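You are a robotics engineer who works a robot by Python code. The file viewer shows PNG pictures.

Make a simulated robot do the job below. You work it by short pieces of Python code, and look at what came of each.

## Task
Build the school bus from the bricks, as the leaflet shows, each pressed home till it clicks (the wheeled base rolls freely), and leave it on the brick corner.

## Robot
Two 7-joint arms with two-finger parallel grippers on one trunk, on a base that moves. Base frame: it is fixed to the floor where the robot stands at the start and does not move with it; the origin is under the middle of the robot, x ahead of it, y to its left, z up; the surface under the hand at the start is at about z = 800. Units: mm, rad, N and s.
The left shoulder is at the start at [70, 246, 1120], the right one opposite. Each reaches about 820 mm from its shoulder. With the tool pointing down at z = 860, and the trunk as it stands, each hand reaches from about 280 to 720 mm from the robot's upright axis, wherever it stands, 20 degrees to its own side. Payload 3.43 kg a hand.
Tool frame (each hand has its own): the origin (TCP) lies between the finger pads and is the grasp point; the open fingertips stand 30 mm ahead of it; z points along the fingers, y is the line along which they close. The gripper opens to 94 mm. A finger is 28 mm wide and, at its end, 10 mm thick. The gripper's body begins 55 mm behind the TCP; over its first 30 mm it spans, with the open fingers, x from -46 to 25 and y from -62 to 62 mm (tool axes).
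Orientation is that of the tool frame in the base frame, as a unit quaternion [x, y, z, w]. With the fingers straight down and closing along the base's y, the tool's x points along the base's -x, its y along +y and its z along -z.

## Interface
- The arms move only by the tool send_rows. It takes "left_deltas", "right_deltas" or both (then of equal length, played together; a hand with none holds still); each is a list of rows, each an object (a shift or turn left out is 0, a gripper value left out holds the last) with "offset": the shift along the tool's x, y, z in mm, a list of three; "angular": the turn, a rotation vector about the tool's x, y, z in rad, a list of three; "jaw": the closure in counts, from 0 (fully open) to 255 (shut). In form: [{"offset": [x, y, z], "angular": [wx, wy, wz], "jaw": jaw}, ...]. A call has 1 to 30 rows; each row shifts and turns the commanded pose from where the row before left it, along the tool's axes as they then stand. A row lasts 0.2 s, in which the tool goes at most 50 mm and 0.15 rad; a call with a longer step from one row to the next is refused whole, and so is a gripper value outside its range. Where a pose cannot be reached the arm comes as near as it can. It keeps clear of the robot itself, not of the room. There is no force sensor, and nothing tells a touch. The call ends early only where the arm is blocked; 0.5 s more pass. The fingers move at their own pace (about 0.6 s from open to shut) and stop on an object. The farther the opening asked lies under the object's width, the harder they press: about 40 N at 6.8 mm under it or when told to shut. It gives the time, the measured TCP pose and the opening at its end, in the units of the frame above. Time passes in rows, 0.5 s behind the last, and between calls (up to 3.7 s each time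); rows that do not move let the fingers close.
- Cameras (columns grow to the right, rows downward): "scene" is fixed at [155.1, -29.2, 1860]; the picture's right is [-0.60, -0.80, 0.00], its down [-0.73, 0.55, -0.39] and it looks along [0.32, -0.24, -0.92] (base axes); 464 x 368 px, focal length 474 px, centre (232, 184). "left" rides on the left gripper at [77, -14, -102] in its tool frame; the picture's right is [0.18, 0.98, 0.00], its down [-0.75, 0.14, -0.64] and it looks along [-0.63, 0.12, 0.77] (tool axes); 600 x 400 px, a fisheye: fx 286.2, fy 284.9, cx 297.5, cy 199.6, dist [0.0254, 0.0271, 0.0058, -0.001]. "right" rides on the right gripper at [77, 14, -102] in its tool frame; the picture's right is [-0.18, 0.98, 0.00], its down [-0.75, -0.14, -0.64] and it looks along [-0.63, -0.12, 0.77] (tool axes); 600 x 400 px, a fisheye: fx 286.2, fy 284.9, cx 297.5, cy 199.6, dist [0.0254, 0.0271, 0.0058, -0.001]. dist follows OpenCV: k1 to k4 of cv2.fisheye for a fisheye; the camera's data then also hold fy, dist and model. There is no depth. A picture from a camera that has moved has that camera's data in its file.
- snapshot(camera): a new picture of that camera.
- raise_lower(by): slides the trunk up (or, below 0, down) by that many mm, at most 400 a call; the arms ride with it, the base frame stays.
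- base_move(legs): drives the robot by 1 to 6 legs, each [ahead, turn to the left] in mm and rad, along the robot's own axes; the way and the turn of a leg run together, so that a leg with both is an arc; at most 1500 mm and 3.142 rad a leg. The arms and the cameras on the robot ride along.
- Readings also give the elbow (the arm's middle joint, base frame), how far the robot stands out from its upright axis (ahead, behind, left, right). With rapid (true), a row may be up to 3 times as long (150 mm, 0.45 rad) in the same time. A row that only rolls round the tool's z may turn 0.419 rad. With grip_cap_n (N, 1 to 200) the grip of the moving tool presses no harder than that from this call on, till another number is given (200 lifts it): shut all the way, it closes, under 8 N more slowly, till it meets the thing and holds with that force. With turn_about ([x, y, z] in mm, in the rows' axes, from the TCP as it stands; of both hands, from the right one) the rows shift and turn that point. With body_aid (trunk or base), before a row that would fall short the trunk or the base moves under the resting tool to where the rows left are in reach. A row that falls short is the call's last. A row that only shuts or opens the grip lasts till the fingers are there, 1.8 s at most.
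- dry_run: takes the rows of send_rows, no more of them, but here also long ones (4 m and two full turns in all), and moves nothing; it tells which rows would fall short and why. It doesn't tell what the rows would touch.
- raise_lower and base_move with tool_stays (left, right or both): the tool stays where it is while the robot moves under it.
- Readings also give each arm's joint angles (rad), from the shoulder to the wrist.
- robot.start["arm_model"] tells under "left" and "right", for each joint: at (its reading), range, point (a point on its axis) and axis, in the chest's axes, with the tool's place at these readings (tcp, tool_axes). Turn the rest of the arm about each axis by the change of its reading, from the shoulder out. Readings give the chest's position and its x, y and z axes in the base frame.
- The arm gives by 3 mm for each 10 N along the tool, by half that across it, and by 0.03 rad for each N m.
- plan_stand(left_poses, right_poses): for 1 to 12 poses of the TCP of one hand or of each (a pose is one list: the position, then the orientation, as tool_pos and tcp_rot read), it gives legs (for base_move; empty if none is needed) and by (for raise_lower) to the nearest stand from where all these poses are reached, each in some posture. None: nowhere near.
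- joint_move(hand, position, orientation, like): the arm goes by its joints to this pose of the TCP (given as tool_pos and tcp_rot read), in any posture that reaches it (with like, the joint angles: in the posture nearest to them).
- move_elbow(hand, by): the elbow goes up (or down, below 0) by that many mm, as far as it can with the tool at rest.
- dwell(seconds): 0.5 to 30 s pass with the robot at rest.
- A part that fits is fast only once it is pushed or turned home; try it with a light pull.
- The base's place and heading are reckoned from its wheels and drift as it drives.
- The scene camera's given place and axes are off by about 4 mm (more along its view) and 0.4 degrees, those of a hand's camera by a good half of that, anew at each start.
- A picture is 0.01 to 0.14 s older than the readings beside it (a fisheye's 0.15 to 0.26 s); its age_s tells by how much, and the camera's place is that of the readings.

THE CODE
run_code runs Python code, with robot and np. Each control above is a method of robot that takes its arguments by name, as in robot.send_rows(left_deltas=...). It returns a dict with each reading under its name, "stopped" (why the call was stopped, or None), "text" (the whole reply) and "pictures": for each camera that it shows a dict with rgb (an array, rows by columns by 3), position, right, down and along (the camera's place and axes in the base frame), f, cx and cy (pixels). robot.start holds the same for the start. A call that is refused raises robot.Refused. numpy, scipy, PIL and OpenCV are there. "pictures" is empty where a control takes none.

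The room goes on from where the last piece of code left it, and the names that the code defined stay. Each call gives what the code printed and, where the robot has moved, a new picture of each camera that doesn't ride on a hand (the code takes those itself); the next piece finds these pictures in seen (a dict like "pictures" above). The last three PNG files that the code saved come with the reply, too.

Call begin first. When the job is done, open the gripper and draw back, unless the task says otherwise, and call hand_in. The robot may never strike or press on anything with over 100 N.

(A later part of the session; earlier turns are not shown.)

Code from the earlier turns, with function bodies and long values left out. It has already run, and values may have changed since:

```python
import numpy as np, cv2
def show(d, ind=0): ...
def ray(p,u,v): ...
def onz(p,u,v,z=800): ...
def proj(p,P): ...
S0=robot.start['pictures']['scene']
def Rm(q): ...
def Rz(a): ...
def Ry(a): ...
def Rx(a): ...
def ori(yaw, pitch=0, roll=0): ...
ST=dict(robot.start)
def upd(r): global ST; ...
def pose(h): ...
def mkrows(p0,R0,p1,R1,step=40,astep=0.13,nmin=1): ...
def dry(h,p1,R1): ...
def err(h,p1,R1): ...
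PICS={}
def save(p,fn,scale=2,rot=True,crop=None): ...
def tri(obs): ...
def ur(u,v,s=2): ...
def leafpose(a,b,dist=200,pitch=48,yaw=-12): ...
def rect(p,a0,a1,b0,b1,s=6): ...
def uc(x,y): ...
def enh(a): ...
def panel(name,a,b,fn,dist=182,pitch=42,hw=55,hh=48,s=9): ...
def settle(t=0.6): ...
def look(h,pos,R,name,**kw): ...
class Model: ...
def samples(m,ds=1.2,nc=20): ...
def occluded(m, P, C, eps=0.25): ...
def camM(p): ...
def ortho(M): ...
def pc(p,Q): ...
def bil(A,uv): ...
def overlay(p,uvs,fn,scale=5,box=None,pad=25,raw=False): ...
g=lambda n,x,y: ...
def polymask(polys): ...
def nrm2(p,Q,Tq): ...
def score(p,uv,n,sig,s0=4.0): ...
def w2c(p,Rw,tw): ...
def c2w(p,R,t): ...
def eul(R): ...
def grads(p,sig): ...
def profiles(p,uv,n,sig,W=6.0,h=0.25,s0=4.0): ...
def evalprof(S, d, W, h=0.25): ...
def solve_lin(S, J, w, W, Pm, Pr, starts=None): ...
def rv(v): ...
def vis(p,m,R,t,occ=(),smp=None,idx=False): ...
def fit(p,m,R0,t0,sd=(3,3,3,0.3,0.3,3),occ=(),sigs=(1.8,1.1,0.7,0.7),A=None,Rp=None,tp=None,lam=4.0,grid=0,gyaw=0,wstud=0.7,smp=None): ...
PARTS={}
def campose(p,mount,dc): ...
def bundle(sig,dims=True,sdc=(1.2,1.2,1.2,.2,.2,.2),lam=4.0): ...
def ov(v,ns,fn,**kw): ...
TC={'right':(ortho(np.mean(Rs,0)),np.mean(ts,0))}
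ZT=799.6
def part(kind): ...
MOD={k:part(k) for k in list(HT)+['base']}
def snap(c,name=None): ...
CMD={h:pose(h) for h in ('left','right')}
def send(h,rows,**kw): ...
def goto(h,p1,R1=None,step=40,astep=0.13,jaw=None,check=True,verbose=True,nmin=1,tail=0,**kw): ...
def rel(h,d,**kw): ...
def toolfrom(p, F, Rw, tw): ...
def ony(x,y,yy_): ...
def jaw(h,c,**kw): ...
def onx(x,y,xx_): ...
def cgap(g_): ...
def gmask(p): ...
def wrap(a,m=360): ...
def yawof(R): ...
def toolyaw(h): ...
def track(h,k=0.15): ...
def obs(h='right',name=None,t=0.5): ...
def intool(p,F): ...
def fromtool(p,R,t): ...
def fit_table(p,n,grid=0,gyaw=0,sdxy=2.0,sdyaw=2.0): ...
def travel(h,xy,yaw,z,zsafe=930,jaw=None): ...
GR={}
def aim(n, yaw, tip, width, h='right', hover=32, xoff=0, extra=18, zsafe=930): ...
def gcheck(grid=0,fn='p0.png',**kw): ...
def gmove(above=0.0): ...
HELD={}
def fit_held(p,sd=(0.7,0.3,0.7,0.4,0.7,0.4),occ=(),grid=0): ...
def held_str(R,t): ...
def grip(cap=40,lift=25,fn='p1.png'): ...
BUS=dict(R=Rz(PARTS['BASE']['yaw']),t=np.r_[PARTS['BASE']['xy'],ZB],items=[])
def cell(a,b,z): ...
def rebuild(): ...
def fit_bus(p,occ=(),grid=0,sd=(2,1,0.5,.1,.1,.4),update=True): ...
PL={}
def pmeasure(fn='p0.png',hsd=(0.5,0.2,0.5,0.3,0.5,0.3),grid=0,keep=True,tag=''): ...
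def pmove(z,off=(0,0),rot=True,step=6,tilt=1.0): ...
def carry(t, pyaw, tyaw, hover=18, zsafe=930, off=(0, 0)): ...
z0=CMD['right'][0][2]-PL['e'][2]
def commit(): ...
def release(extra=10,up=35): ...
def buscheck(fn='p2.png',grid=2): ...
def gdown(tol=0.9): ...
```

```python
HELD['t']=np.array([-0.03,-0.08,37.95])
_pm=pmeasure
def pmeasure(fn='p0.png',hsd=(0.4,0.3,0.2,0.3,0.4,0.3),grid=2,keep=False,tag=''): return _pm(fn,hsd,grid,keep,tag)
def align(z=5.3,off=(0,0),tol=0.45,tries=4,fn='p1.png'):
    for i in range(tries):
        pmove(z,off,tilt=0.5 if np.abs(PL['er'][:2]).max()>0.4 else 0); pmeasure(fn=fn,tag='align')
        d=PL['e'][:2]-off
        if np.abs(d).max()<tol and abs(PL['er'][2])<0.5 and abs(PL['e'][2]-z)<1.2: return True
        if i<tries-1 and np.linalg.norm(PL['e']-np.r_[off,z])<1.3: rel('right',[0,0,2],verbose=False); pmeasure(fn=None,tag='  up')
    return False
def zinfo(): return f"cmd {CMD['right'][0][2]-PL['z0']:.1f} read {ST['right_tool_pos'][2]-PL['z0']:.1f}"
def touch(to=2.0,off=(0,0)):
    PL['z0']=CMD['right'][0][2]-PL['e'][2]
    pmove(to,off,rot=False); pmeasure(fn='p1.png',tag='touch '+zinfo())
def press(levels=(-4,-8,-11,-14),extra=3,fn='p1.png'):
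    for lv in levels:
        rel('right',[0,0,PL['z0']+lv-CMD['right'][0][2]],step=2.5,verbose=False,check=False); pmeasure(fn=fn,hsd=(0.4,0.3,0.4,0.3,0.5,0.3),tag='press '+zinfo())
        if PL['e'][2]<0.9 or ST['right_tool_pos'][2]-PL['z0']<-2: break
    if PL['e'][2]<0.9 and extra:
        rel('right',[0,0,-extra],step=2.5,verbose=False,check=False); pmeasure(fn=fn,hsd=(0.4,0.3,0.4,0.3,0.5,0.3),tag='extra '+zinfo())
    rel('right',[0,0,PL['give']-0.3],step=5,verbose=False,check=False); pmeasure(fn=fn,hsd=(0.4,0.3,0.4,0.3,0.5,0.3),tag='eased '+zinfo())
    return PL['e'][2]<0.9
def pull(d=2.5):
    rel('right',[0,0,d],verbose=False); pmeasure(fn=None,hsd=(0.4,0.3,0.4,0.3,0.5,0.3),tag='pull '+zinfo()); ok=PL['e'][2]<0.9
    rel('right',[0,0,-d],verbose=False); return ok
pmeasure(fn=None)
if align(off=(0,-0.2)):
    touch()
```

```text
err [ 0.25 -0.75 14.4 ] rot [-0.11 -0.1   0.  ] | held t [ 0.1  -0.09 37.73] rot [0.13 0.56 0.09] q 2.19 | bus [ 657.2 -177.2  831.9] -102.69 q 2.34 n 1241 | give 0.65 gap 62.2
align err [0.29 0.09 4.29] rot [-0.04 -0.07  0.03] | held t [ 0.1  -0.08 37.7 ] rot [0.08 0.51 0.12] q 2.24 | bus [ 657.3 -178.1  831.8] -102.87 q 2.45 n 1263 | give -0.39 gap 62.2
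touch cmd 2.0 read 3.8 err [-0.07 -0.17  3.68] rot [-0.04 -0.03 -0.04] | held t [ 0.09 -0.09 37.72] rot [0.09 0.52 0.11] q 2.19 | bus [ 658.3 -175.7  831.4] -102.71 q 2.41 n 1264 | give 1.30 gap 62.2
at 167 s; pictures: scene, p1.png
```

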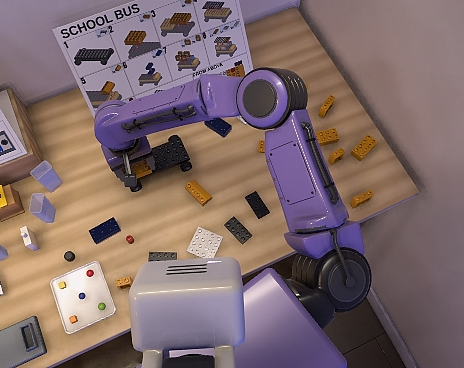

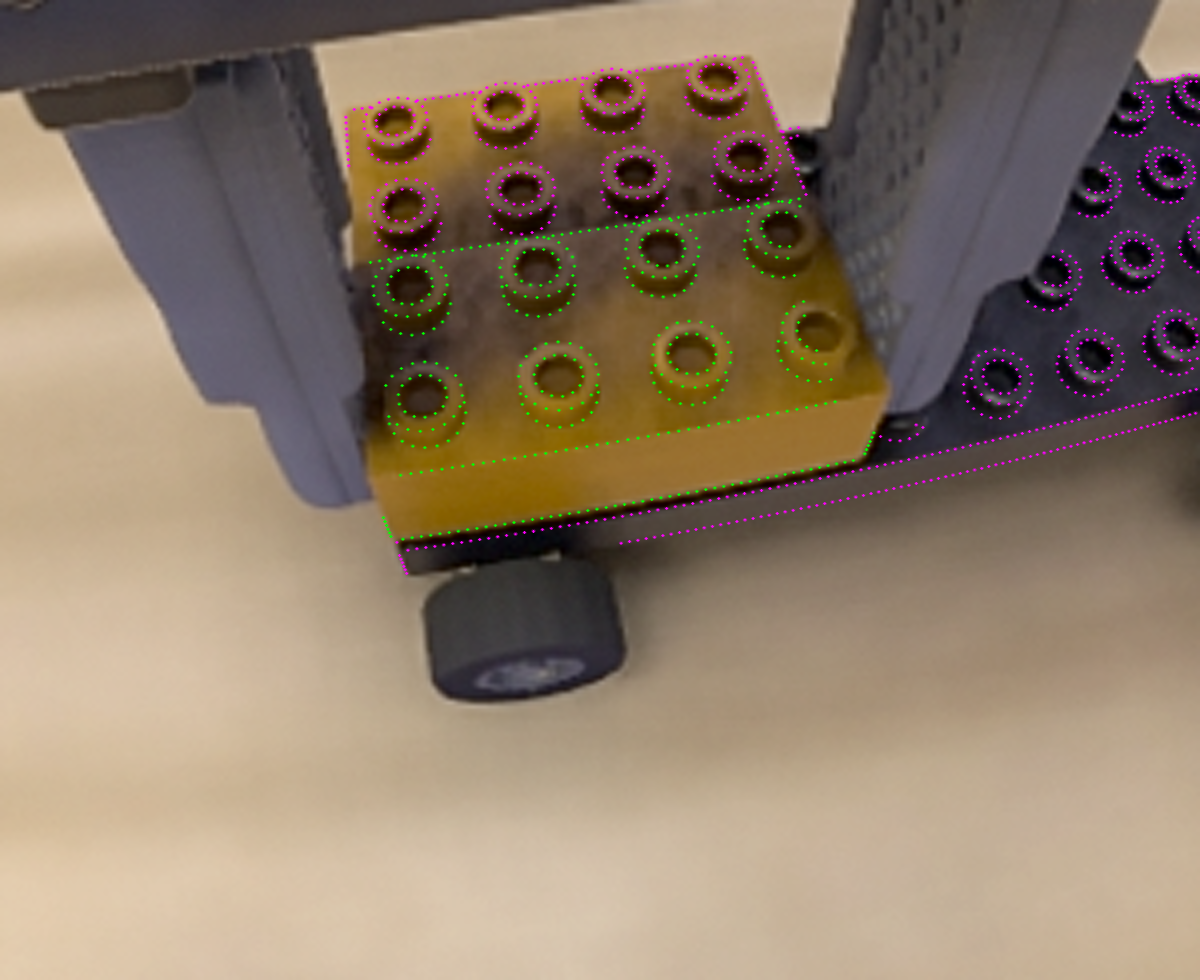

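```python
if press() and pull():
    release(); commit(); buscheck()
```

```text
press cmd -4.0 read 3.3 err [-0.09 -0.31  3.49] rot [ 0.22  0.08 -0.02] | held t [ 0.2  -0.06 37.5 ] rot [0.09 0.48 0.1 ] q 2.18 | bus [ 657.4 -174.6  832.4] -102.73 q 2.39 n 1261 | give 6.89 gap 62.2
press cmd -8.0 read 0.2 err [-0.04 -0.2   0.34] rot [0.1  0.09 0.02] | held t [ 0.13 -0.09 37.81] rot [0.1  0.62 0.07] q 2.02 | bus [ 657.6 -177.   831.4] -102.76 q 2.35 n 1298 | give 8.05 gap 62.2
extra cmd -11.0 read -0.5 err [-0.03 -0.19  0.28] rot [ 0.13 -0.04  0.03] | held t [ 0.13 -0.11 37.82] rot [0.1  0.64 0.07] q 2.00 | bus [ 658.4 -175.   831.3] -102.58 q 2.37 n 1298 | give 11.01 gap 62.2
eased cmd -0.3 read -1.6 err [-0.03 -0.2   0.28] rot [-0.06 -0.05  0.03] | held t [ 0.13 -0.1  37.83] rot [0.1  0.64 0.06] q 2.04 | bus [ 658.4 -177.2  831.2] -102.69 q 2.40 n 1298 | give 0.30 gap 62.2
pull cmd 2.2 read 0.4 err [-0.08 -0.35  0.5 ] rot [-0.21  0.02  0.06] | held t [ 0.12 -0.1  37.83] rot [0.09 0.66 0.07] q 2.03 | bus [ 657.2 -177.3  832.6] -102.74 q 2.38 n 1298 | give -1.98 gap 62.2
placed ['Y2', 'Y1']
bus [ 657.  -177.6  831.3] -102.53 q 2.23 2029
at 176 s; pictures: scene, p1.png, p2.png
```

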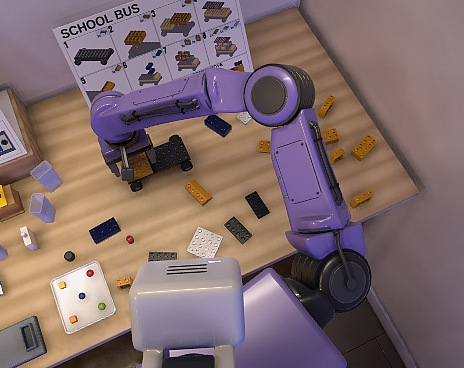

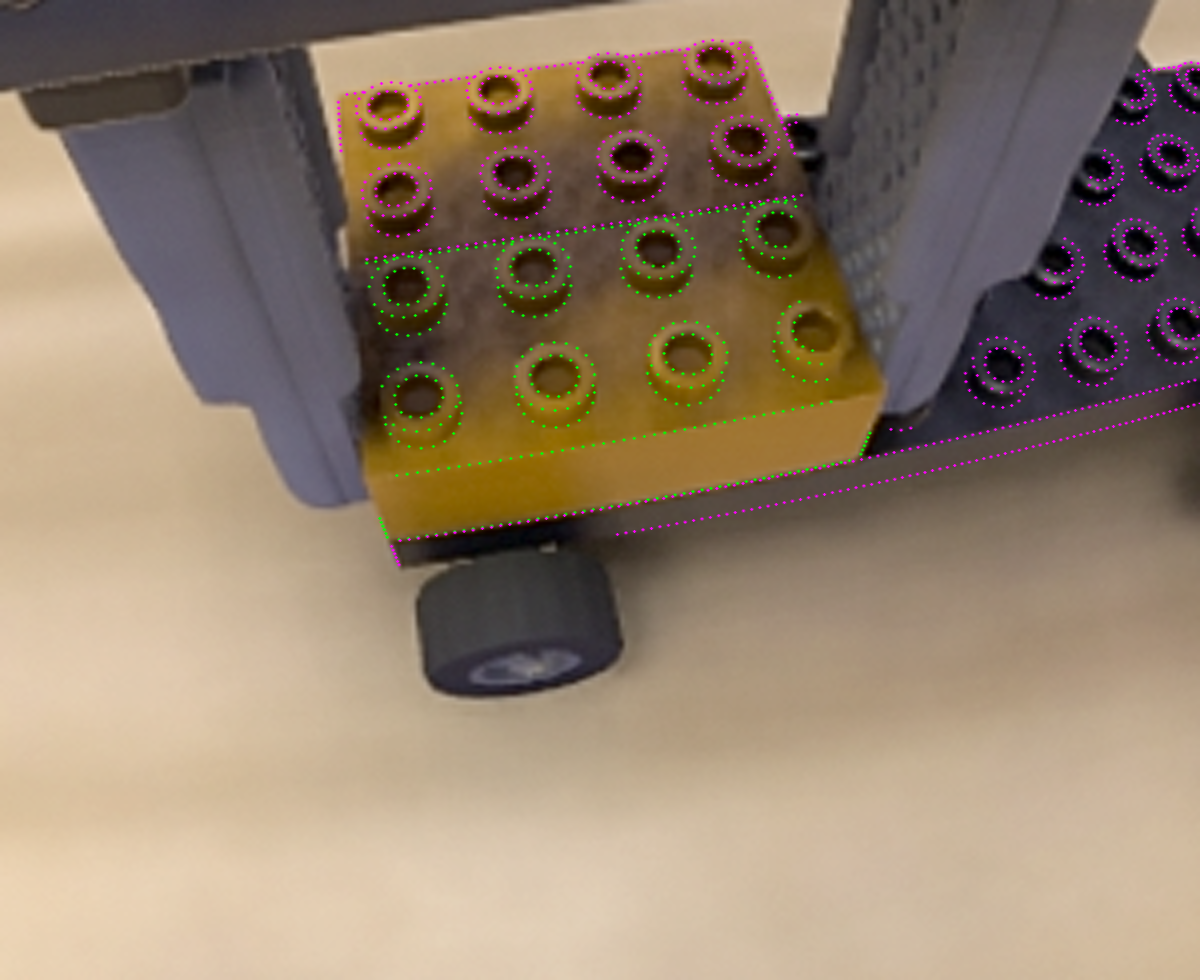

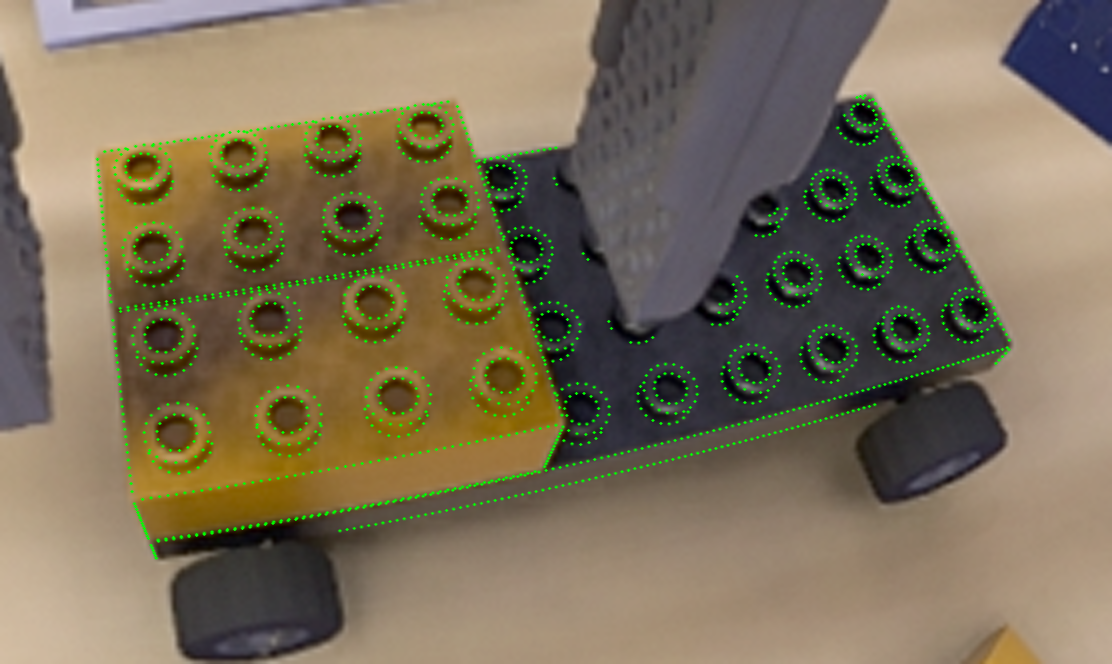

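```python
def tipinfo(fn=None,grid=2,tag=''):
    p=obs(); F=fit_bus(p,grid=grid); R,t=intool(p,F); tip=R.T@(np.array([0,0,30.])-t)
    tv=toolfrom(p,F,BUS['R'],BUS['t'])[0]; give=tv[2]-CMD['right'][0][2]
    print(tag,'tip in bus',tip.round(2),'give',round(give,2),'bus',F['tw'].round(1),round(yawof(F['Rw']),2),'q',round(F['q'],2),F['n'])
    if fn: overlay(p,[F['uv']],fn,scale=4,pad=25)
    return tip,give
def tipto(t,tyaw=None,step=12,**kw):
    R=CMD['right'][1] if tyaw is None else ori(tyaw)
    goto('right',BUS['t']+BUS['R']@np.array(t,float)-R@[0,0,30.],R,step=step,verbose=False,**kw)
jaw('right',255); tipto(cell(3,2,30)); tipinfo()
for z in (25,23,21,19,17):
    tipto(cell(3,2,z)); tipinfo(tag=z,fn='p0.png')
tipto(cell(3,2,50))
```

```text
tip in bus [-30.49   0.37  30.52] give 0.52 bus [ 657.5 -177.   832. ] -102.55 q 2.31 2087
25 tip in bus [-31.53   0.77  25.36] give 0.36 bus [ 657.3 -177.3  831.5] -102.62 q 2.3 2067
23 tip in bus [-31.96   0.15  24.12] give 1.12 bus [ 656.9 -177.5  831.5] -102.54 q 2.3 2050
21 tip in bus [-31.96   0.12  24.19] give 3.19 bus [ 656.6 -178.   832.1] -102.63 q 2.35 2051
19 tip in bus [-31.96   0.12  24.17] give 5.17 bus [ 656.7 -177.8  832.1] -102.63 q 2.29 2050
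17 tip in bus [-31.94   0.13  24.14] give 7.14 bus [ 656.7 -177.8  832.1] -102.63 q 2.32 2050
at 185 s; pictures: scene, p0.png
```

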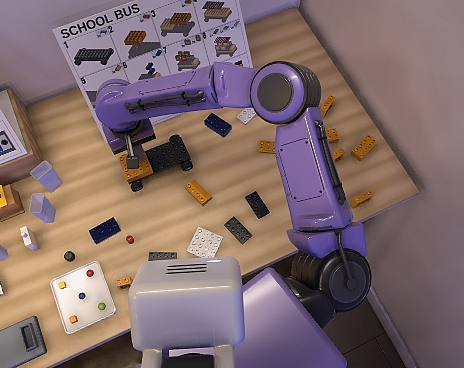

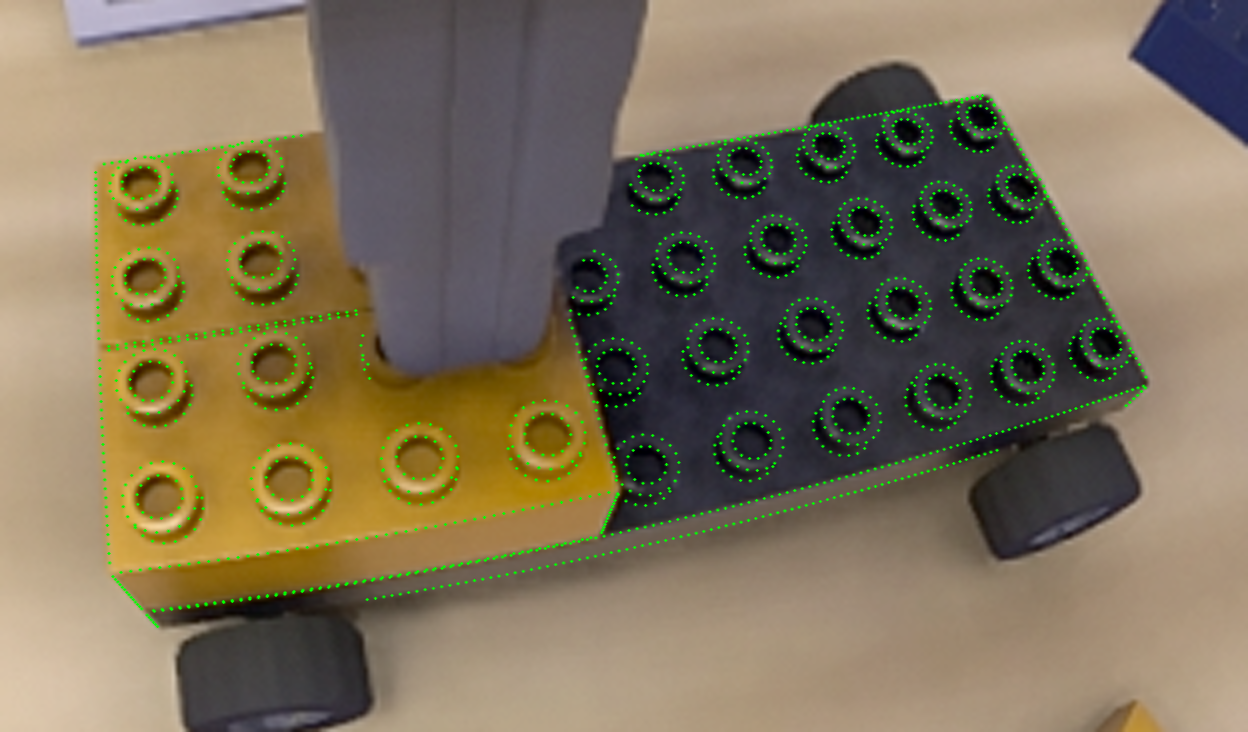

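```python
def line2(obs_):
    A=[];b=[]
    for p,u,v in obs_:
        d=ray(p,u,v)[:2]; n=np.array([-d[1],d[0]])/np.linalg.norm(d); A.append(n); b.append(n@p['position'][:2])
    x=np.linalg.lstsq(np.array(A),np.array(b),rcond=None)[0]; return x,(np.array(A)@x-b).round(1)
cx_,rs=line2([(S0,900/3,10/3),g('leaf0',1003,250),g('leaf0',998,500),g('b0',1140,10),g('b0',1047,202),g('c7',1172,40),g('c7',1127,133)])
WN=np.array([np.sin(np.radians(12.4)),np.cos(np.radians(12.4))]); print(cx_,rs,cx_@WN)
jaw('right',0)
travel('right',[470,-500],-75,930)
p=obs(name='e0'); save(p,'p0.png')
for n in ['Y3','Y4','Y5','T1','U2','R2','T2','K4']:
    F=fit_table(p,n,grid=5,gyaw=6,sdxy=4,sdyaw=4) if len(vis(p,MOD[PARTS[n]['kind']],*w2c(p,Rz(PARTS[n]['yaw']),np.r_[PARTS[n]['xy'],ZT]))[0])>60 else None
    if F: print(n,PARTS[n]['xy'].round(1),round(PARTS[n]['yaw'],1),'->',F['tw'].round(1),round(yawof(F['Rw']),1),round(F['q'],2),F['n'])
```

```text
[ 833.51447344 -777.87457607] [ 1.2 -2.5 -0.2  2.8 -1.2 -0.2  0.2] -580.743531319712
travel: at [470.8, -500.9, 929.4] yaw -75.0 elbow [252.0, -404.0, 1355.4] q [2.95, 0.515, -0.6, 2.012, -0.243, -0.834, 1.166]
Y4 [ 463.3 -553.5] -112.4 -> [ 463.7 -554.3  799.6] -112.2 1.63 621
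Y5 [ 382.1 -619.9] -80.2 -> [ 383.5 -613.4  799.5] -79.5 2.02 64
T1 [ 524.8 -612.9] 107.9 -> [ 525.3 -613.   799.6] 108.8 2.09 228
U2 [ 404.3 -538.6] -95.9 -> [ 404.4 -539.   799.6] -98.5 1.85 203
R2 [ 543.1 -502.5] -0.0 -> [ 543.5 -503.2  799.6] -0.0 2.44 62
T2 [ 286.  -514.2] -114.8 -> [ 285.3 -511.1  799.4] -100.9 2.48 357
K4 [ 408.2 -459.6] 150.0 -> [ 408.5 -460.1  799.9] 150.0 2.34 588
at 191 s; pictures: scene, p0.png
```

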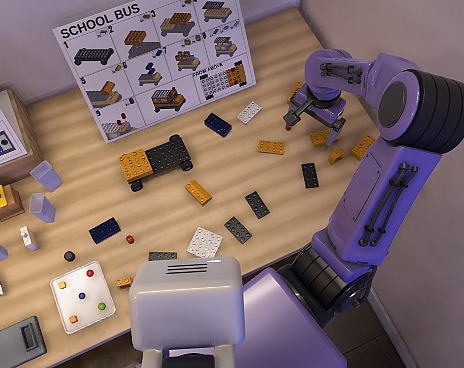

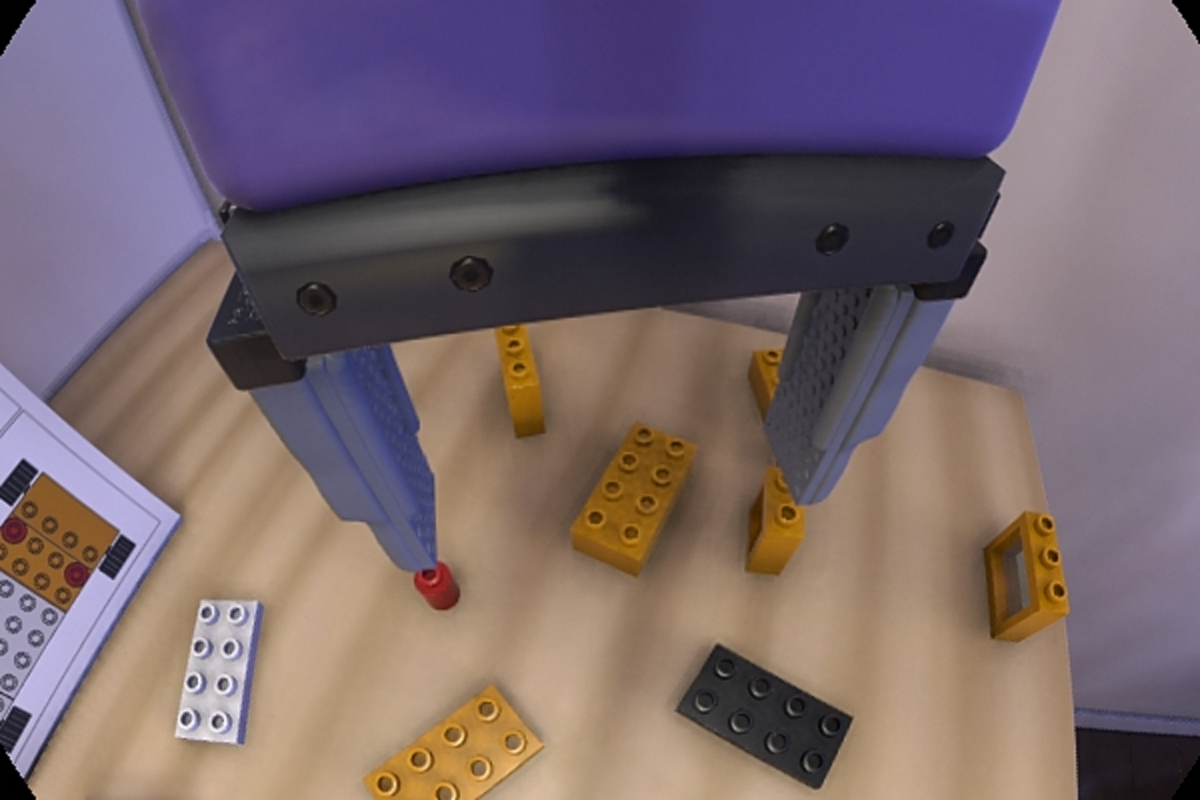

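```python
p=PICS['e0']
for q in [(665,308),(785,333),(925,366),(1022,393)]:
    P=onz(p,*ur(*q),ZT); print(P.round(1),round(P[:2]@WN,1))
for q in [(1080,728),(1195,738)]:
    P=onz(p,*ur(*q),0); print('floor',P.round(1),round(P[:2]@WN,1))
for q in [(1080,709),(1195,716)]:
    d=ray(p,*ur(*q)); print('skirting top for wall -585/-610',[(p['position']+d*(w_-p['position'][:2]@WN)/(d[:2]@WN)).round() for w_ in (-585,-610)])
print(ST['text'])
PARTS['T2'].update(xy=np.array([285.3,-511.1]),yaw=-100.9); PARTS['Y5'].update(xy=np.array([383.5,-613.4]),yaw=-79.5); PARTS['U2']['yaw']=-98.5; PARTS['T1']['yaw']=108.6
save(seen['scene'],'p0.png',5,False,crop=(270,20,464,230))
pl=obs('left'); save(pl,'p1.png')
```

```text
[ 450.7 -693.9  799.6] -580.9
[ 377.  -678.6  799.6] -581.9
[ 287.  -659.8  799.6] -582.7
[ 218.  -643.4  799.6] -581.5
floor [-475.9 -505.1    0. ] -595.5
floor [-806.1 -432.9    0. ] -595.9
skirting top for wall -585/-610 [array([-338., -525.,  161.]), array([-413., -534.,   81.])]
skirting top for wall -585/-610 [array([-590., -469.,  189.]), array([-688., -473.,  111.])]
time_s: 190.6
left_tool_pos: [488.2, 278.4, 1099.8]
left_tcp_rot: [-0.002, 1.0, 0.002, -0.001]
left_finger_gap: 94.1
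left_joint angles: [2.712, 1.183, 0.874, 2.135, -0.323, -2.119, 1.573]
left_elbow: [249.3, 507.4, 1229.6]
right_tool_pos: [470.9, -500.8, 929.4]
right_tcp_rot: [0.609, 0.793, -0.001, -0.001]
right_finger_gap: 93.6
right_joint angles: [2.948, 0.515, -0.599, 2.011, -0.241, -0.834, 1.166]
right_elbow: [252.0, -404.0, 1355.4]
trunk travel left (down, up): [-700.0, 140.0]
robot x, y, heading: [106.0, 0.5, 0.005]
stands out: [434.0, 272.0, 581.0, 554.0]
chest position: [110.1, 0.5, 1120.0]
chest axes: [[1.0, 0.0022, -0.0002], [-0.0022, 1.0, 0.0], [0.0002, 0.0, 1.0]]
at 191 s; pictures: scene, p0.png, p1.png
```

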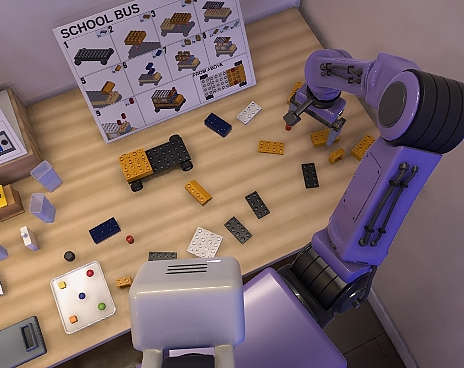

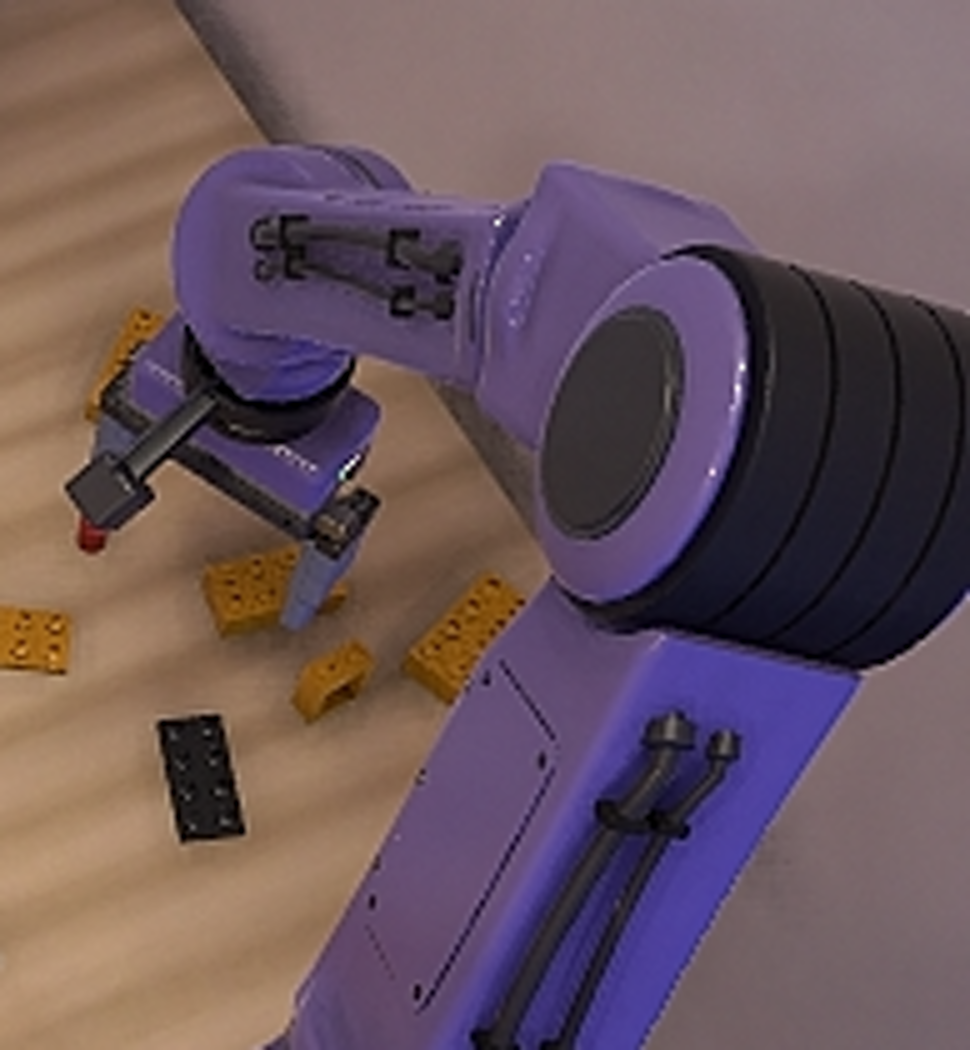

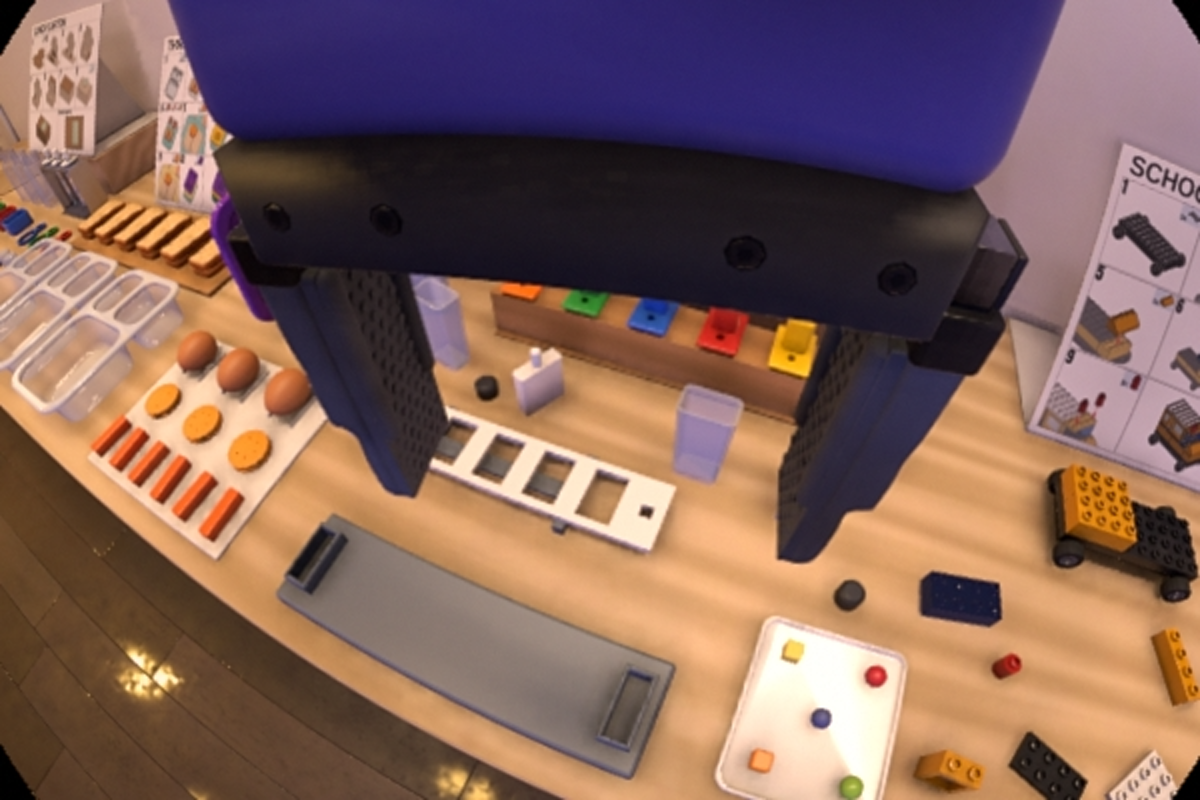

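```python
SZ={'brick':(64,32),'plate':(64,32),'plate44':(64,64),'slope':(64,32),'round':(16,16),'win3':(48,16),'win2':(32,16)}
def rectpts(c,yaw,sx,sy,n=14):
    u=np.linspace(-1,1,n); q=np.concatenate([np.c_[u,u*0+1],np.c_[u,u*0-1],np.c_[u*0+1,u],np.c_[u*0-1,u]])*[sx/2,sy/2]
    return q@Rz(yaw)[:2,:2].T+c
OTHER={'tray':(np.array([497,131.]),-8,128,112),'knob':(np.array([590,95.]),0,22,22)}
def clear(n,yaw,gap,xoff=0):
    c=PARTS[n]['xy']-ori(yaw)[:2,0]*xoff; placed=[i[0] for i in BUS['items']]; out=[]
    obs_={o:rectpts(P_['xy'],P_['yaw'],*SZ[P_['kind']]) for o,P_ in PARTS.items() if o not in placed+[n,'BASE']}
    obs_['bus']=rectpts(BUS['t'][:2],yawof(BUS['R']),160,96,40)
    for o,v in OTHER.items(): obs_[o]=rectpts(*v,30)
    for o,q in obs_.items():
        l=(q-c)@Rz(yaw)[:2,:2]; dx=np.maximum(np.abs(l[:,0])-16,0); dy=np.maximum(np.abs(np.abs(l[:,1])-(gap/2+7))-7,0); out.append((round(float(np.hypot(dx,dy).min()),1),o))
    return sorted(out)[:3]
print(clear('Y5',-79.5,50,-6),clear('Y4',-22.4,82),clear('Y4',-112.4,44),clear('Y3',28,82))
travel('right',[400,-570],-79.5,930,jaw=cgap(50)); print(ST['stands out'])
F=aim('Y5',-79.5,8,32,xoff=-6); print(ST['stands out'])
```

```text
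[(19.9, 'Y4'), (30.0, 'U2'), (81.8, 'T2')] [(30.0, 'Y5'), (36.1, 'R2'), (37.5, 'U2')] [(13.7, 'U2'), (21.9, 'T1'), (36.5, 'K4')] [(30.8, 'R2'), (55.6, 'W24'), (56.1, 'T1')]
travel: at [401.2, -570.7, 930.1] yaw -79.5 elbow [247.5, -396.0, 1359.7] q [2.944, 0.457, -0.901, 1.984, 0.019, -0.794, 0.77]
[434.0, 272.0, 582.0, 631.0]
travel: at [382.7, -607.3, 869.8] yaw -79.5 elbow [289.2, -422.2, 1322.8] q [2.723, 0.567, -0.942, 1.874, 0.241, -0.67, 0.456]
Y5 world [ 382.4 -613.3  799.7] -80.3 q 1.75 n 623 | in tool [-5.76 -1.63 70.  ] to go [ -1.78  -0.1  -31.99] dyaw -0.73
[434.0, 272.0, 581.0, 666.0]
at 196 s; pictures: scene, p0.png
```

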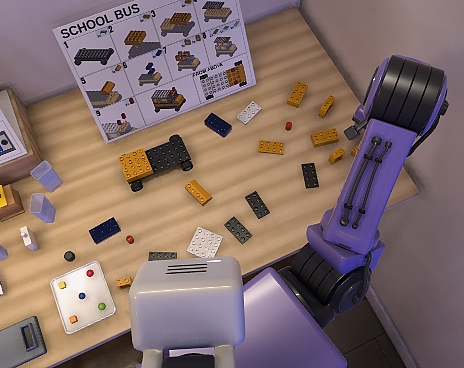

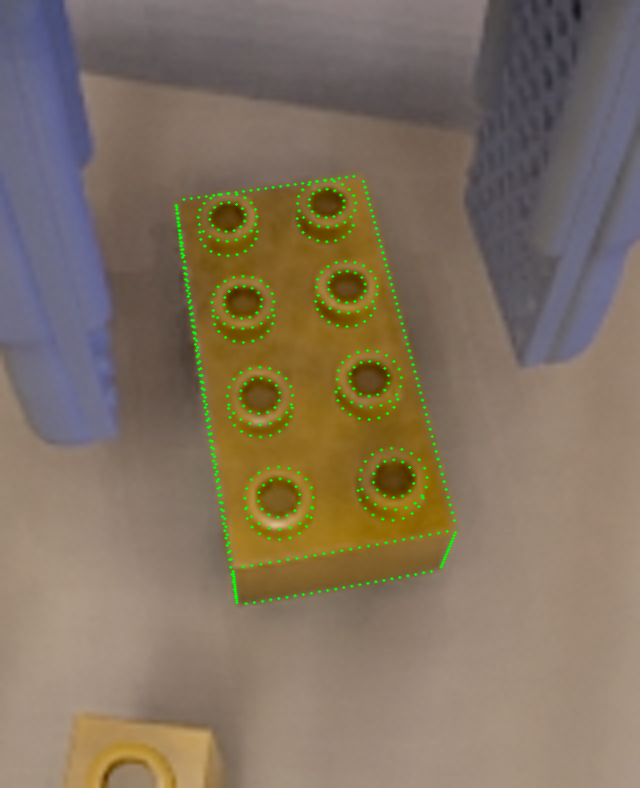

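```python
gdown(); F=grip()
carry(cell(6,3,0),0,77.5,hover=30,off=(2,0)); pmeasure(grid=3)
pmove(14,off=(1.3,0),tilt=0.5); pmeasure(fn='p2.png')
```

```text
Y5 world [ 383.1 -613.6  799.1] -80.3 q 1.85 n 614 | in tool [-6.21  0.29 38.24] to go [ 0.32 -0.16 -0.25] dyaw -0.17
gap 30.7 30.7
held t [-6.69 -0.08 38.67] rot [-0.05  0.11 -0.19] q 1.76 n 440 gap 30.7
travel: at [665.8, -206.0, 899.7] yaw 77.4 elbow [409.6, -279.5, 1290.6] q [2.32, 0.154, 0.25, 1.55, -0.127, -0.972, -0.761]
 err [ 3.81 -0.61 29.79] rot [ 0.04  0.   -0.04] | held t [-6.52 -0.02 38.51] rot [-0.06  0.16 -0.04] q 2.34 | bus [ 656.9 -177.1  831.6] -102.59 q 2.20 n 960 | give -0.29 gap 30.6
 err [-0.07 -0.22 13.73] rot [-0.06 -0.03 -0.03] | held t [-6.51  0.01 38.51] rot [-0.1   0.14 -0.03] q 2.39 | bus [ 656.4 -176.7  831.1] -102.58 q 2.32 n 910 | give -0.55 gap 30.6
at 209 s; pictures: scene, p1.png, p0.png, p2.png
```

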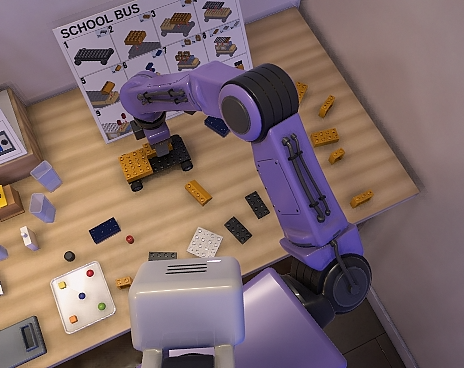

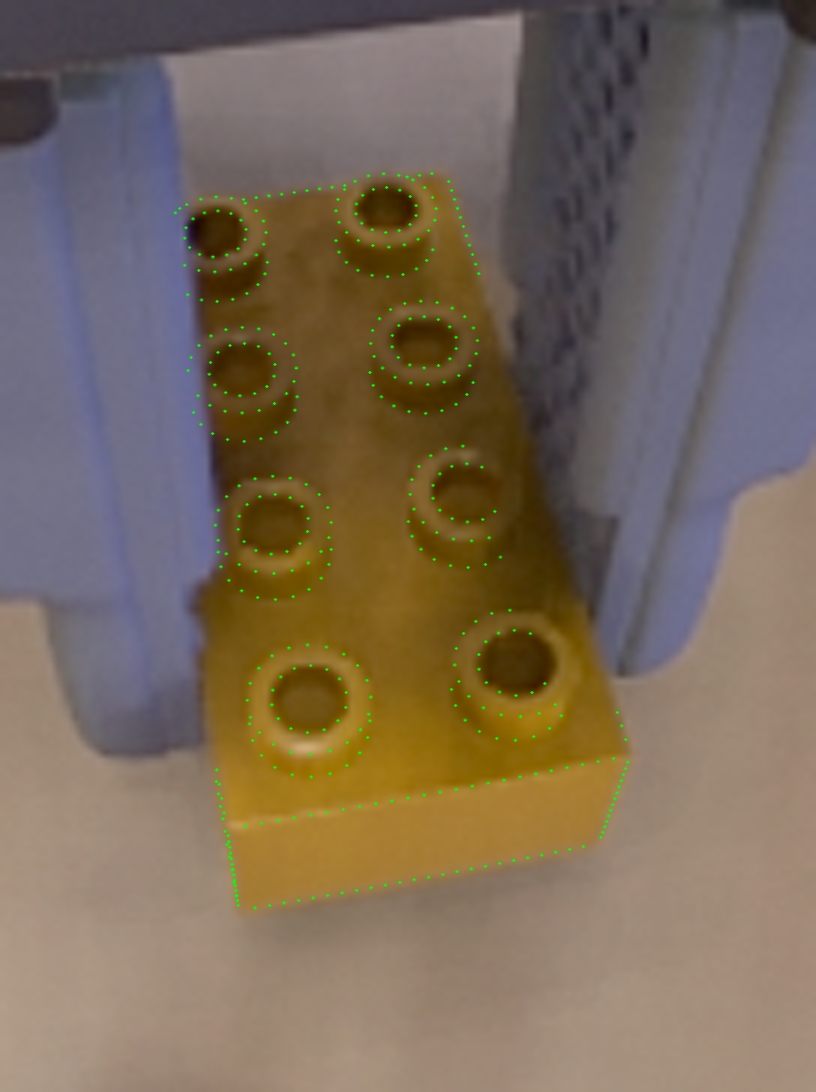

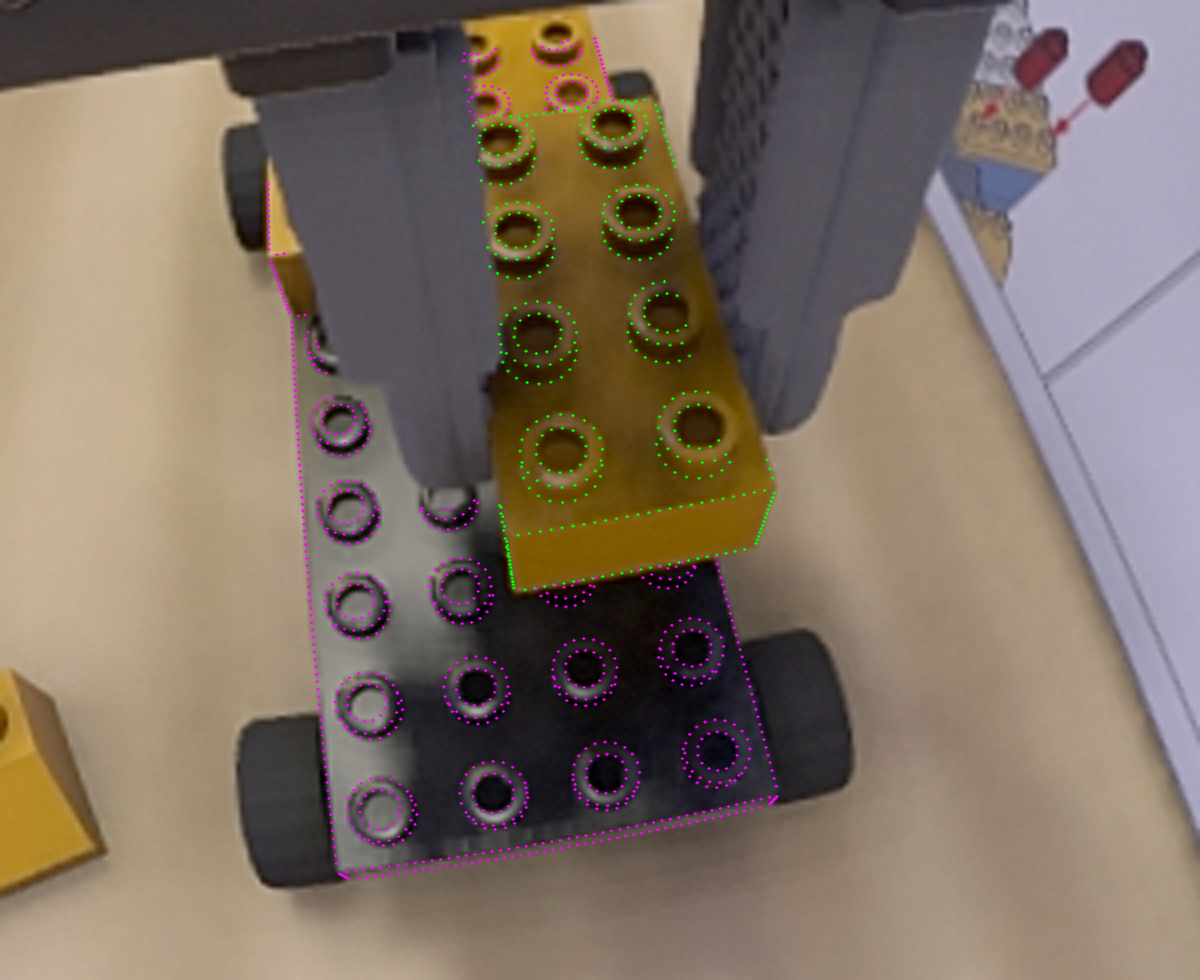

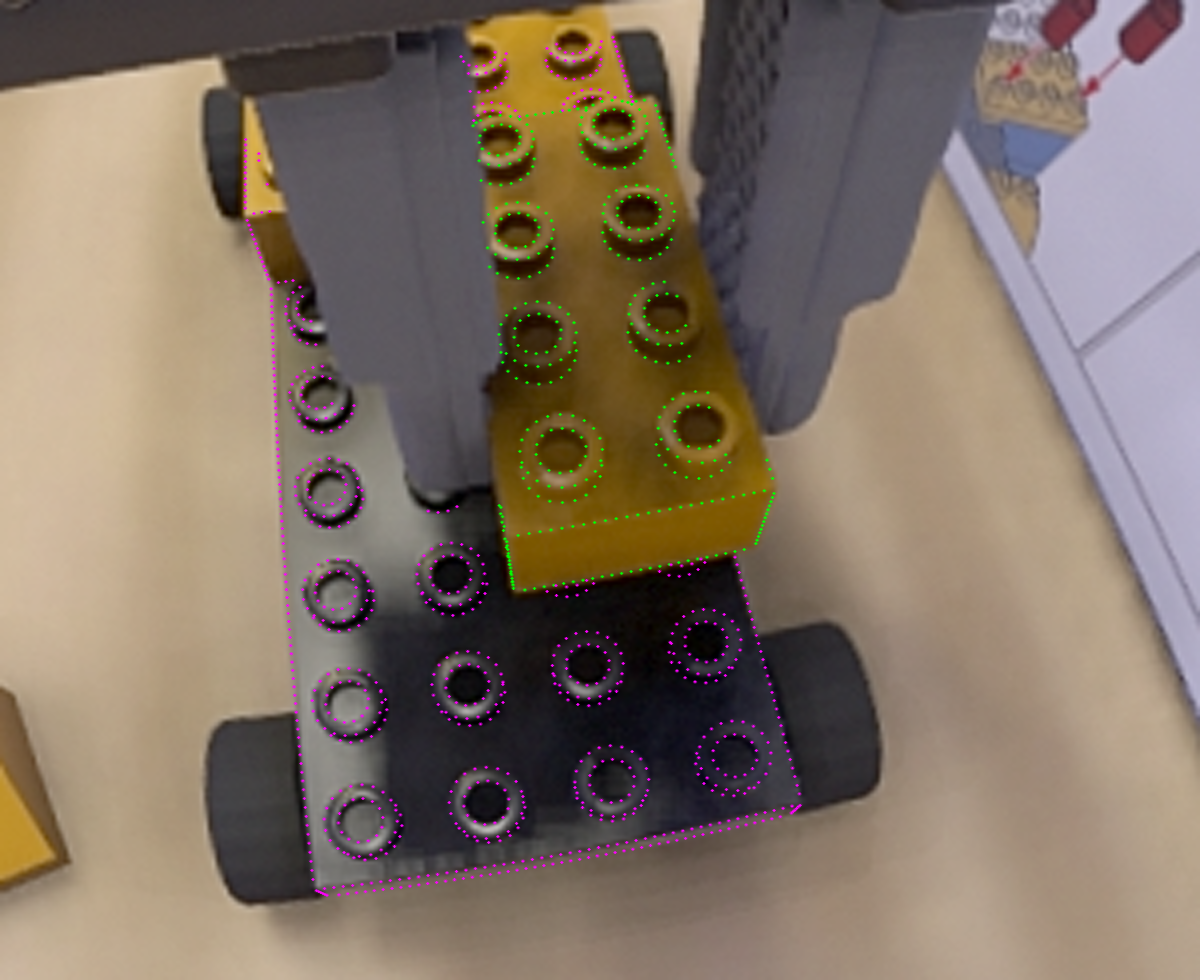

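```python
def seat(off=(0,0),tol=0.45,**kw):
    if not align(off=off,tol=tol): print('not aligned'); return False
    touch(off=off)
    if np.abs(PL['e'][:2]).max()>0.7: print('off at touch'); return False
    return press(**kw) and pull()
if seat(off=(0.15,0)):
    release(); commit(); buscheck()
```

```text
align err [-0.32  0.34  6.05] rot [-0.05  0.08 -0.05] | held t [-6.53  0.02 38.49] rot [-0.11  0.04 -0.02] q 2.38 | bus [ 655.9 -177.1  831.4] -102.57 q 2.30 n 884 | give 0.18 gap 30.6
  up err [-0.47  0.44  8.01] rot [-0.06  0.12 -0.03] | held t [-6.51  0.03 38.49] rot [-0.11  0.09 -0.03] q 2.45 | bus [ 657.1 -177.2  832.1] -102.60 q 2.37 n 890 | give 0.12 gap 30.6
align err [0.32 0.04 4.64] rot [-0.1   0.24 -0.05] | held t [-6.56  0.02 38.47] rot [-0.11 -0.03 -0.01] q 2.34 | bus [ 657.2 -178.1  830.8] -102.64 q 2.28 n 873 | give -0.56 gap 30.6
touch cmd 2.0 read 2.5 err [-0.23  0.02  3.16] rot [-0.12  0.28 -0.08] | held t [-6.55  0.02 38.47] rot [-0.12 -0.04 -0.02] q 2.37 | bus [ 657.1 -177.9  832.4] -102.60 q 2.27 n 875 | give 0.60 gap 30.6
press cmd -4.0 read 2.4 err [-0.1   0.02  2.92] rot [ 0.09  0.29 -0.11] | held t [-6.42  0.05 38.25] rot [-0.11  0.02 -0.  ] q 2.38 | bus [ 656.6 -176.9  831.5] -102.58 q 2.25 n 874 | give 6.13 gap 30.6
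press cmd -8.0 read 2.1 err [-0.14  0.03  2.6 ] rot [ 0.18  0.45 -0.12] | held t [-6.42  0.06 38.23] rot [-0.13 -0.02  0.  ] q 2.34 | bus [ 656.6 -176.9  831.6] -102.56 q 2.26 n 876 | give 9.78 gap 30.6
press cmd -11.0 read -0.7 err [-0.09  0.03 -0.12] rot [ 0.42  0.31 -0.16] | held t [-6.4   0.05 38.34] rot [-0.15  0.14  0.03] q 2.30 | bus [ 657.2 -176.3  831.8] -102.58 q 2.26 n 864 | give 10.16 gap 30.6
extra cmd -14.0 read -0.3 err [-0.05  0.05 -0.08] rot [ 0.54  0.22 -0.19] | held t [-6.38  0.05 38.33] rot [-0.16  0.16  0.04] q 2.36 | bus [ 657.  -177.2  832.6] -102.52 q 2.31 n 864 | give 13.20 gap 30.6
eased cmd -1.1 read -0.5 err [-0.1  -0.03 -0.44] rot [-0.31  0.16 -0.04] | held t [-6.39  0.05 38.34] rot [-0.16  0.16  0.03] q 2.35 | bus [ 656.8 -176.6  832.3] -102.37 q 2.25 n 868 | give -0.04 gap 30.6
pull cmd 1.4 read 1.6 err [ 0.06 -0.02 -0.15] rot [-0.39 -0.08 -0.02] | held t [-6.37  0.06 38.32] rot [-0.16  0.15  0.04] q 2.40 | bus [ 656.6 -177.8  834.6] -102.35 q 2.27 n 865 | give -2.24 gap 30.6
placed ['Y2', 'Y1', 'Y5']
bus [ 656.1 -177.9  831.1] -102.17 q 2.29 1986
at 225 s; pictures: scene, p1.png, p2.png
```

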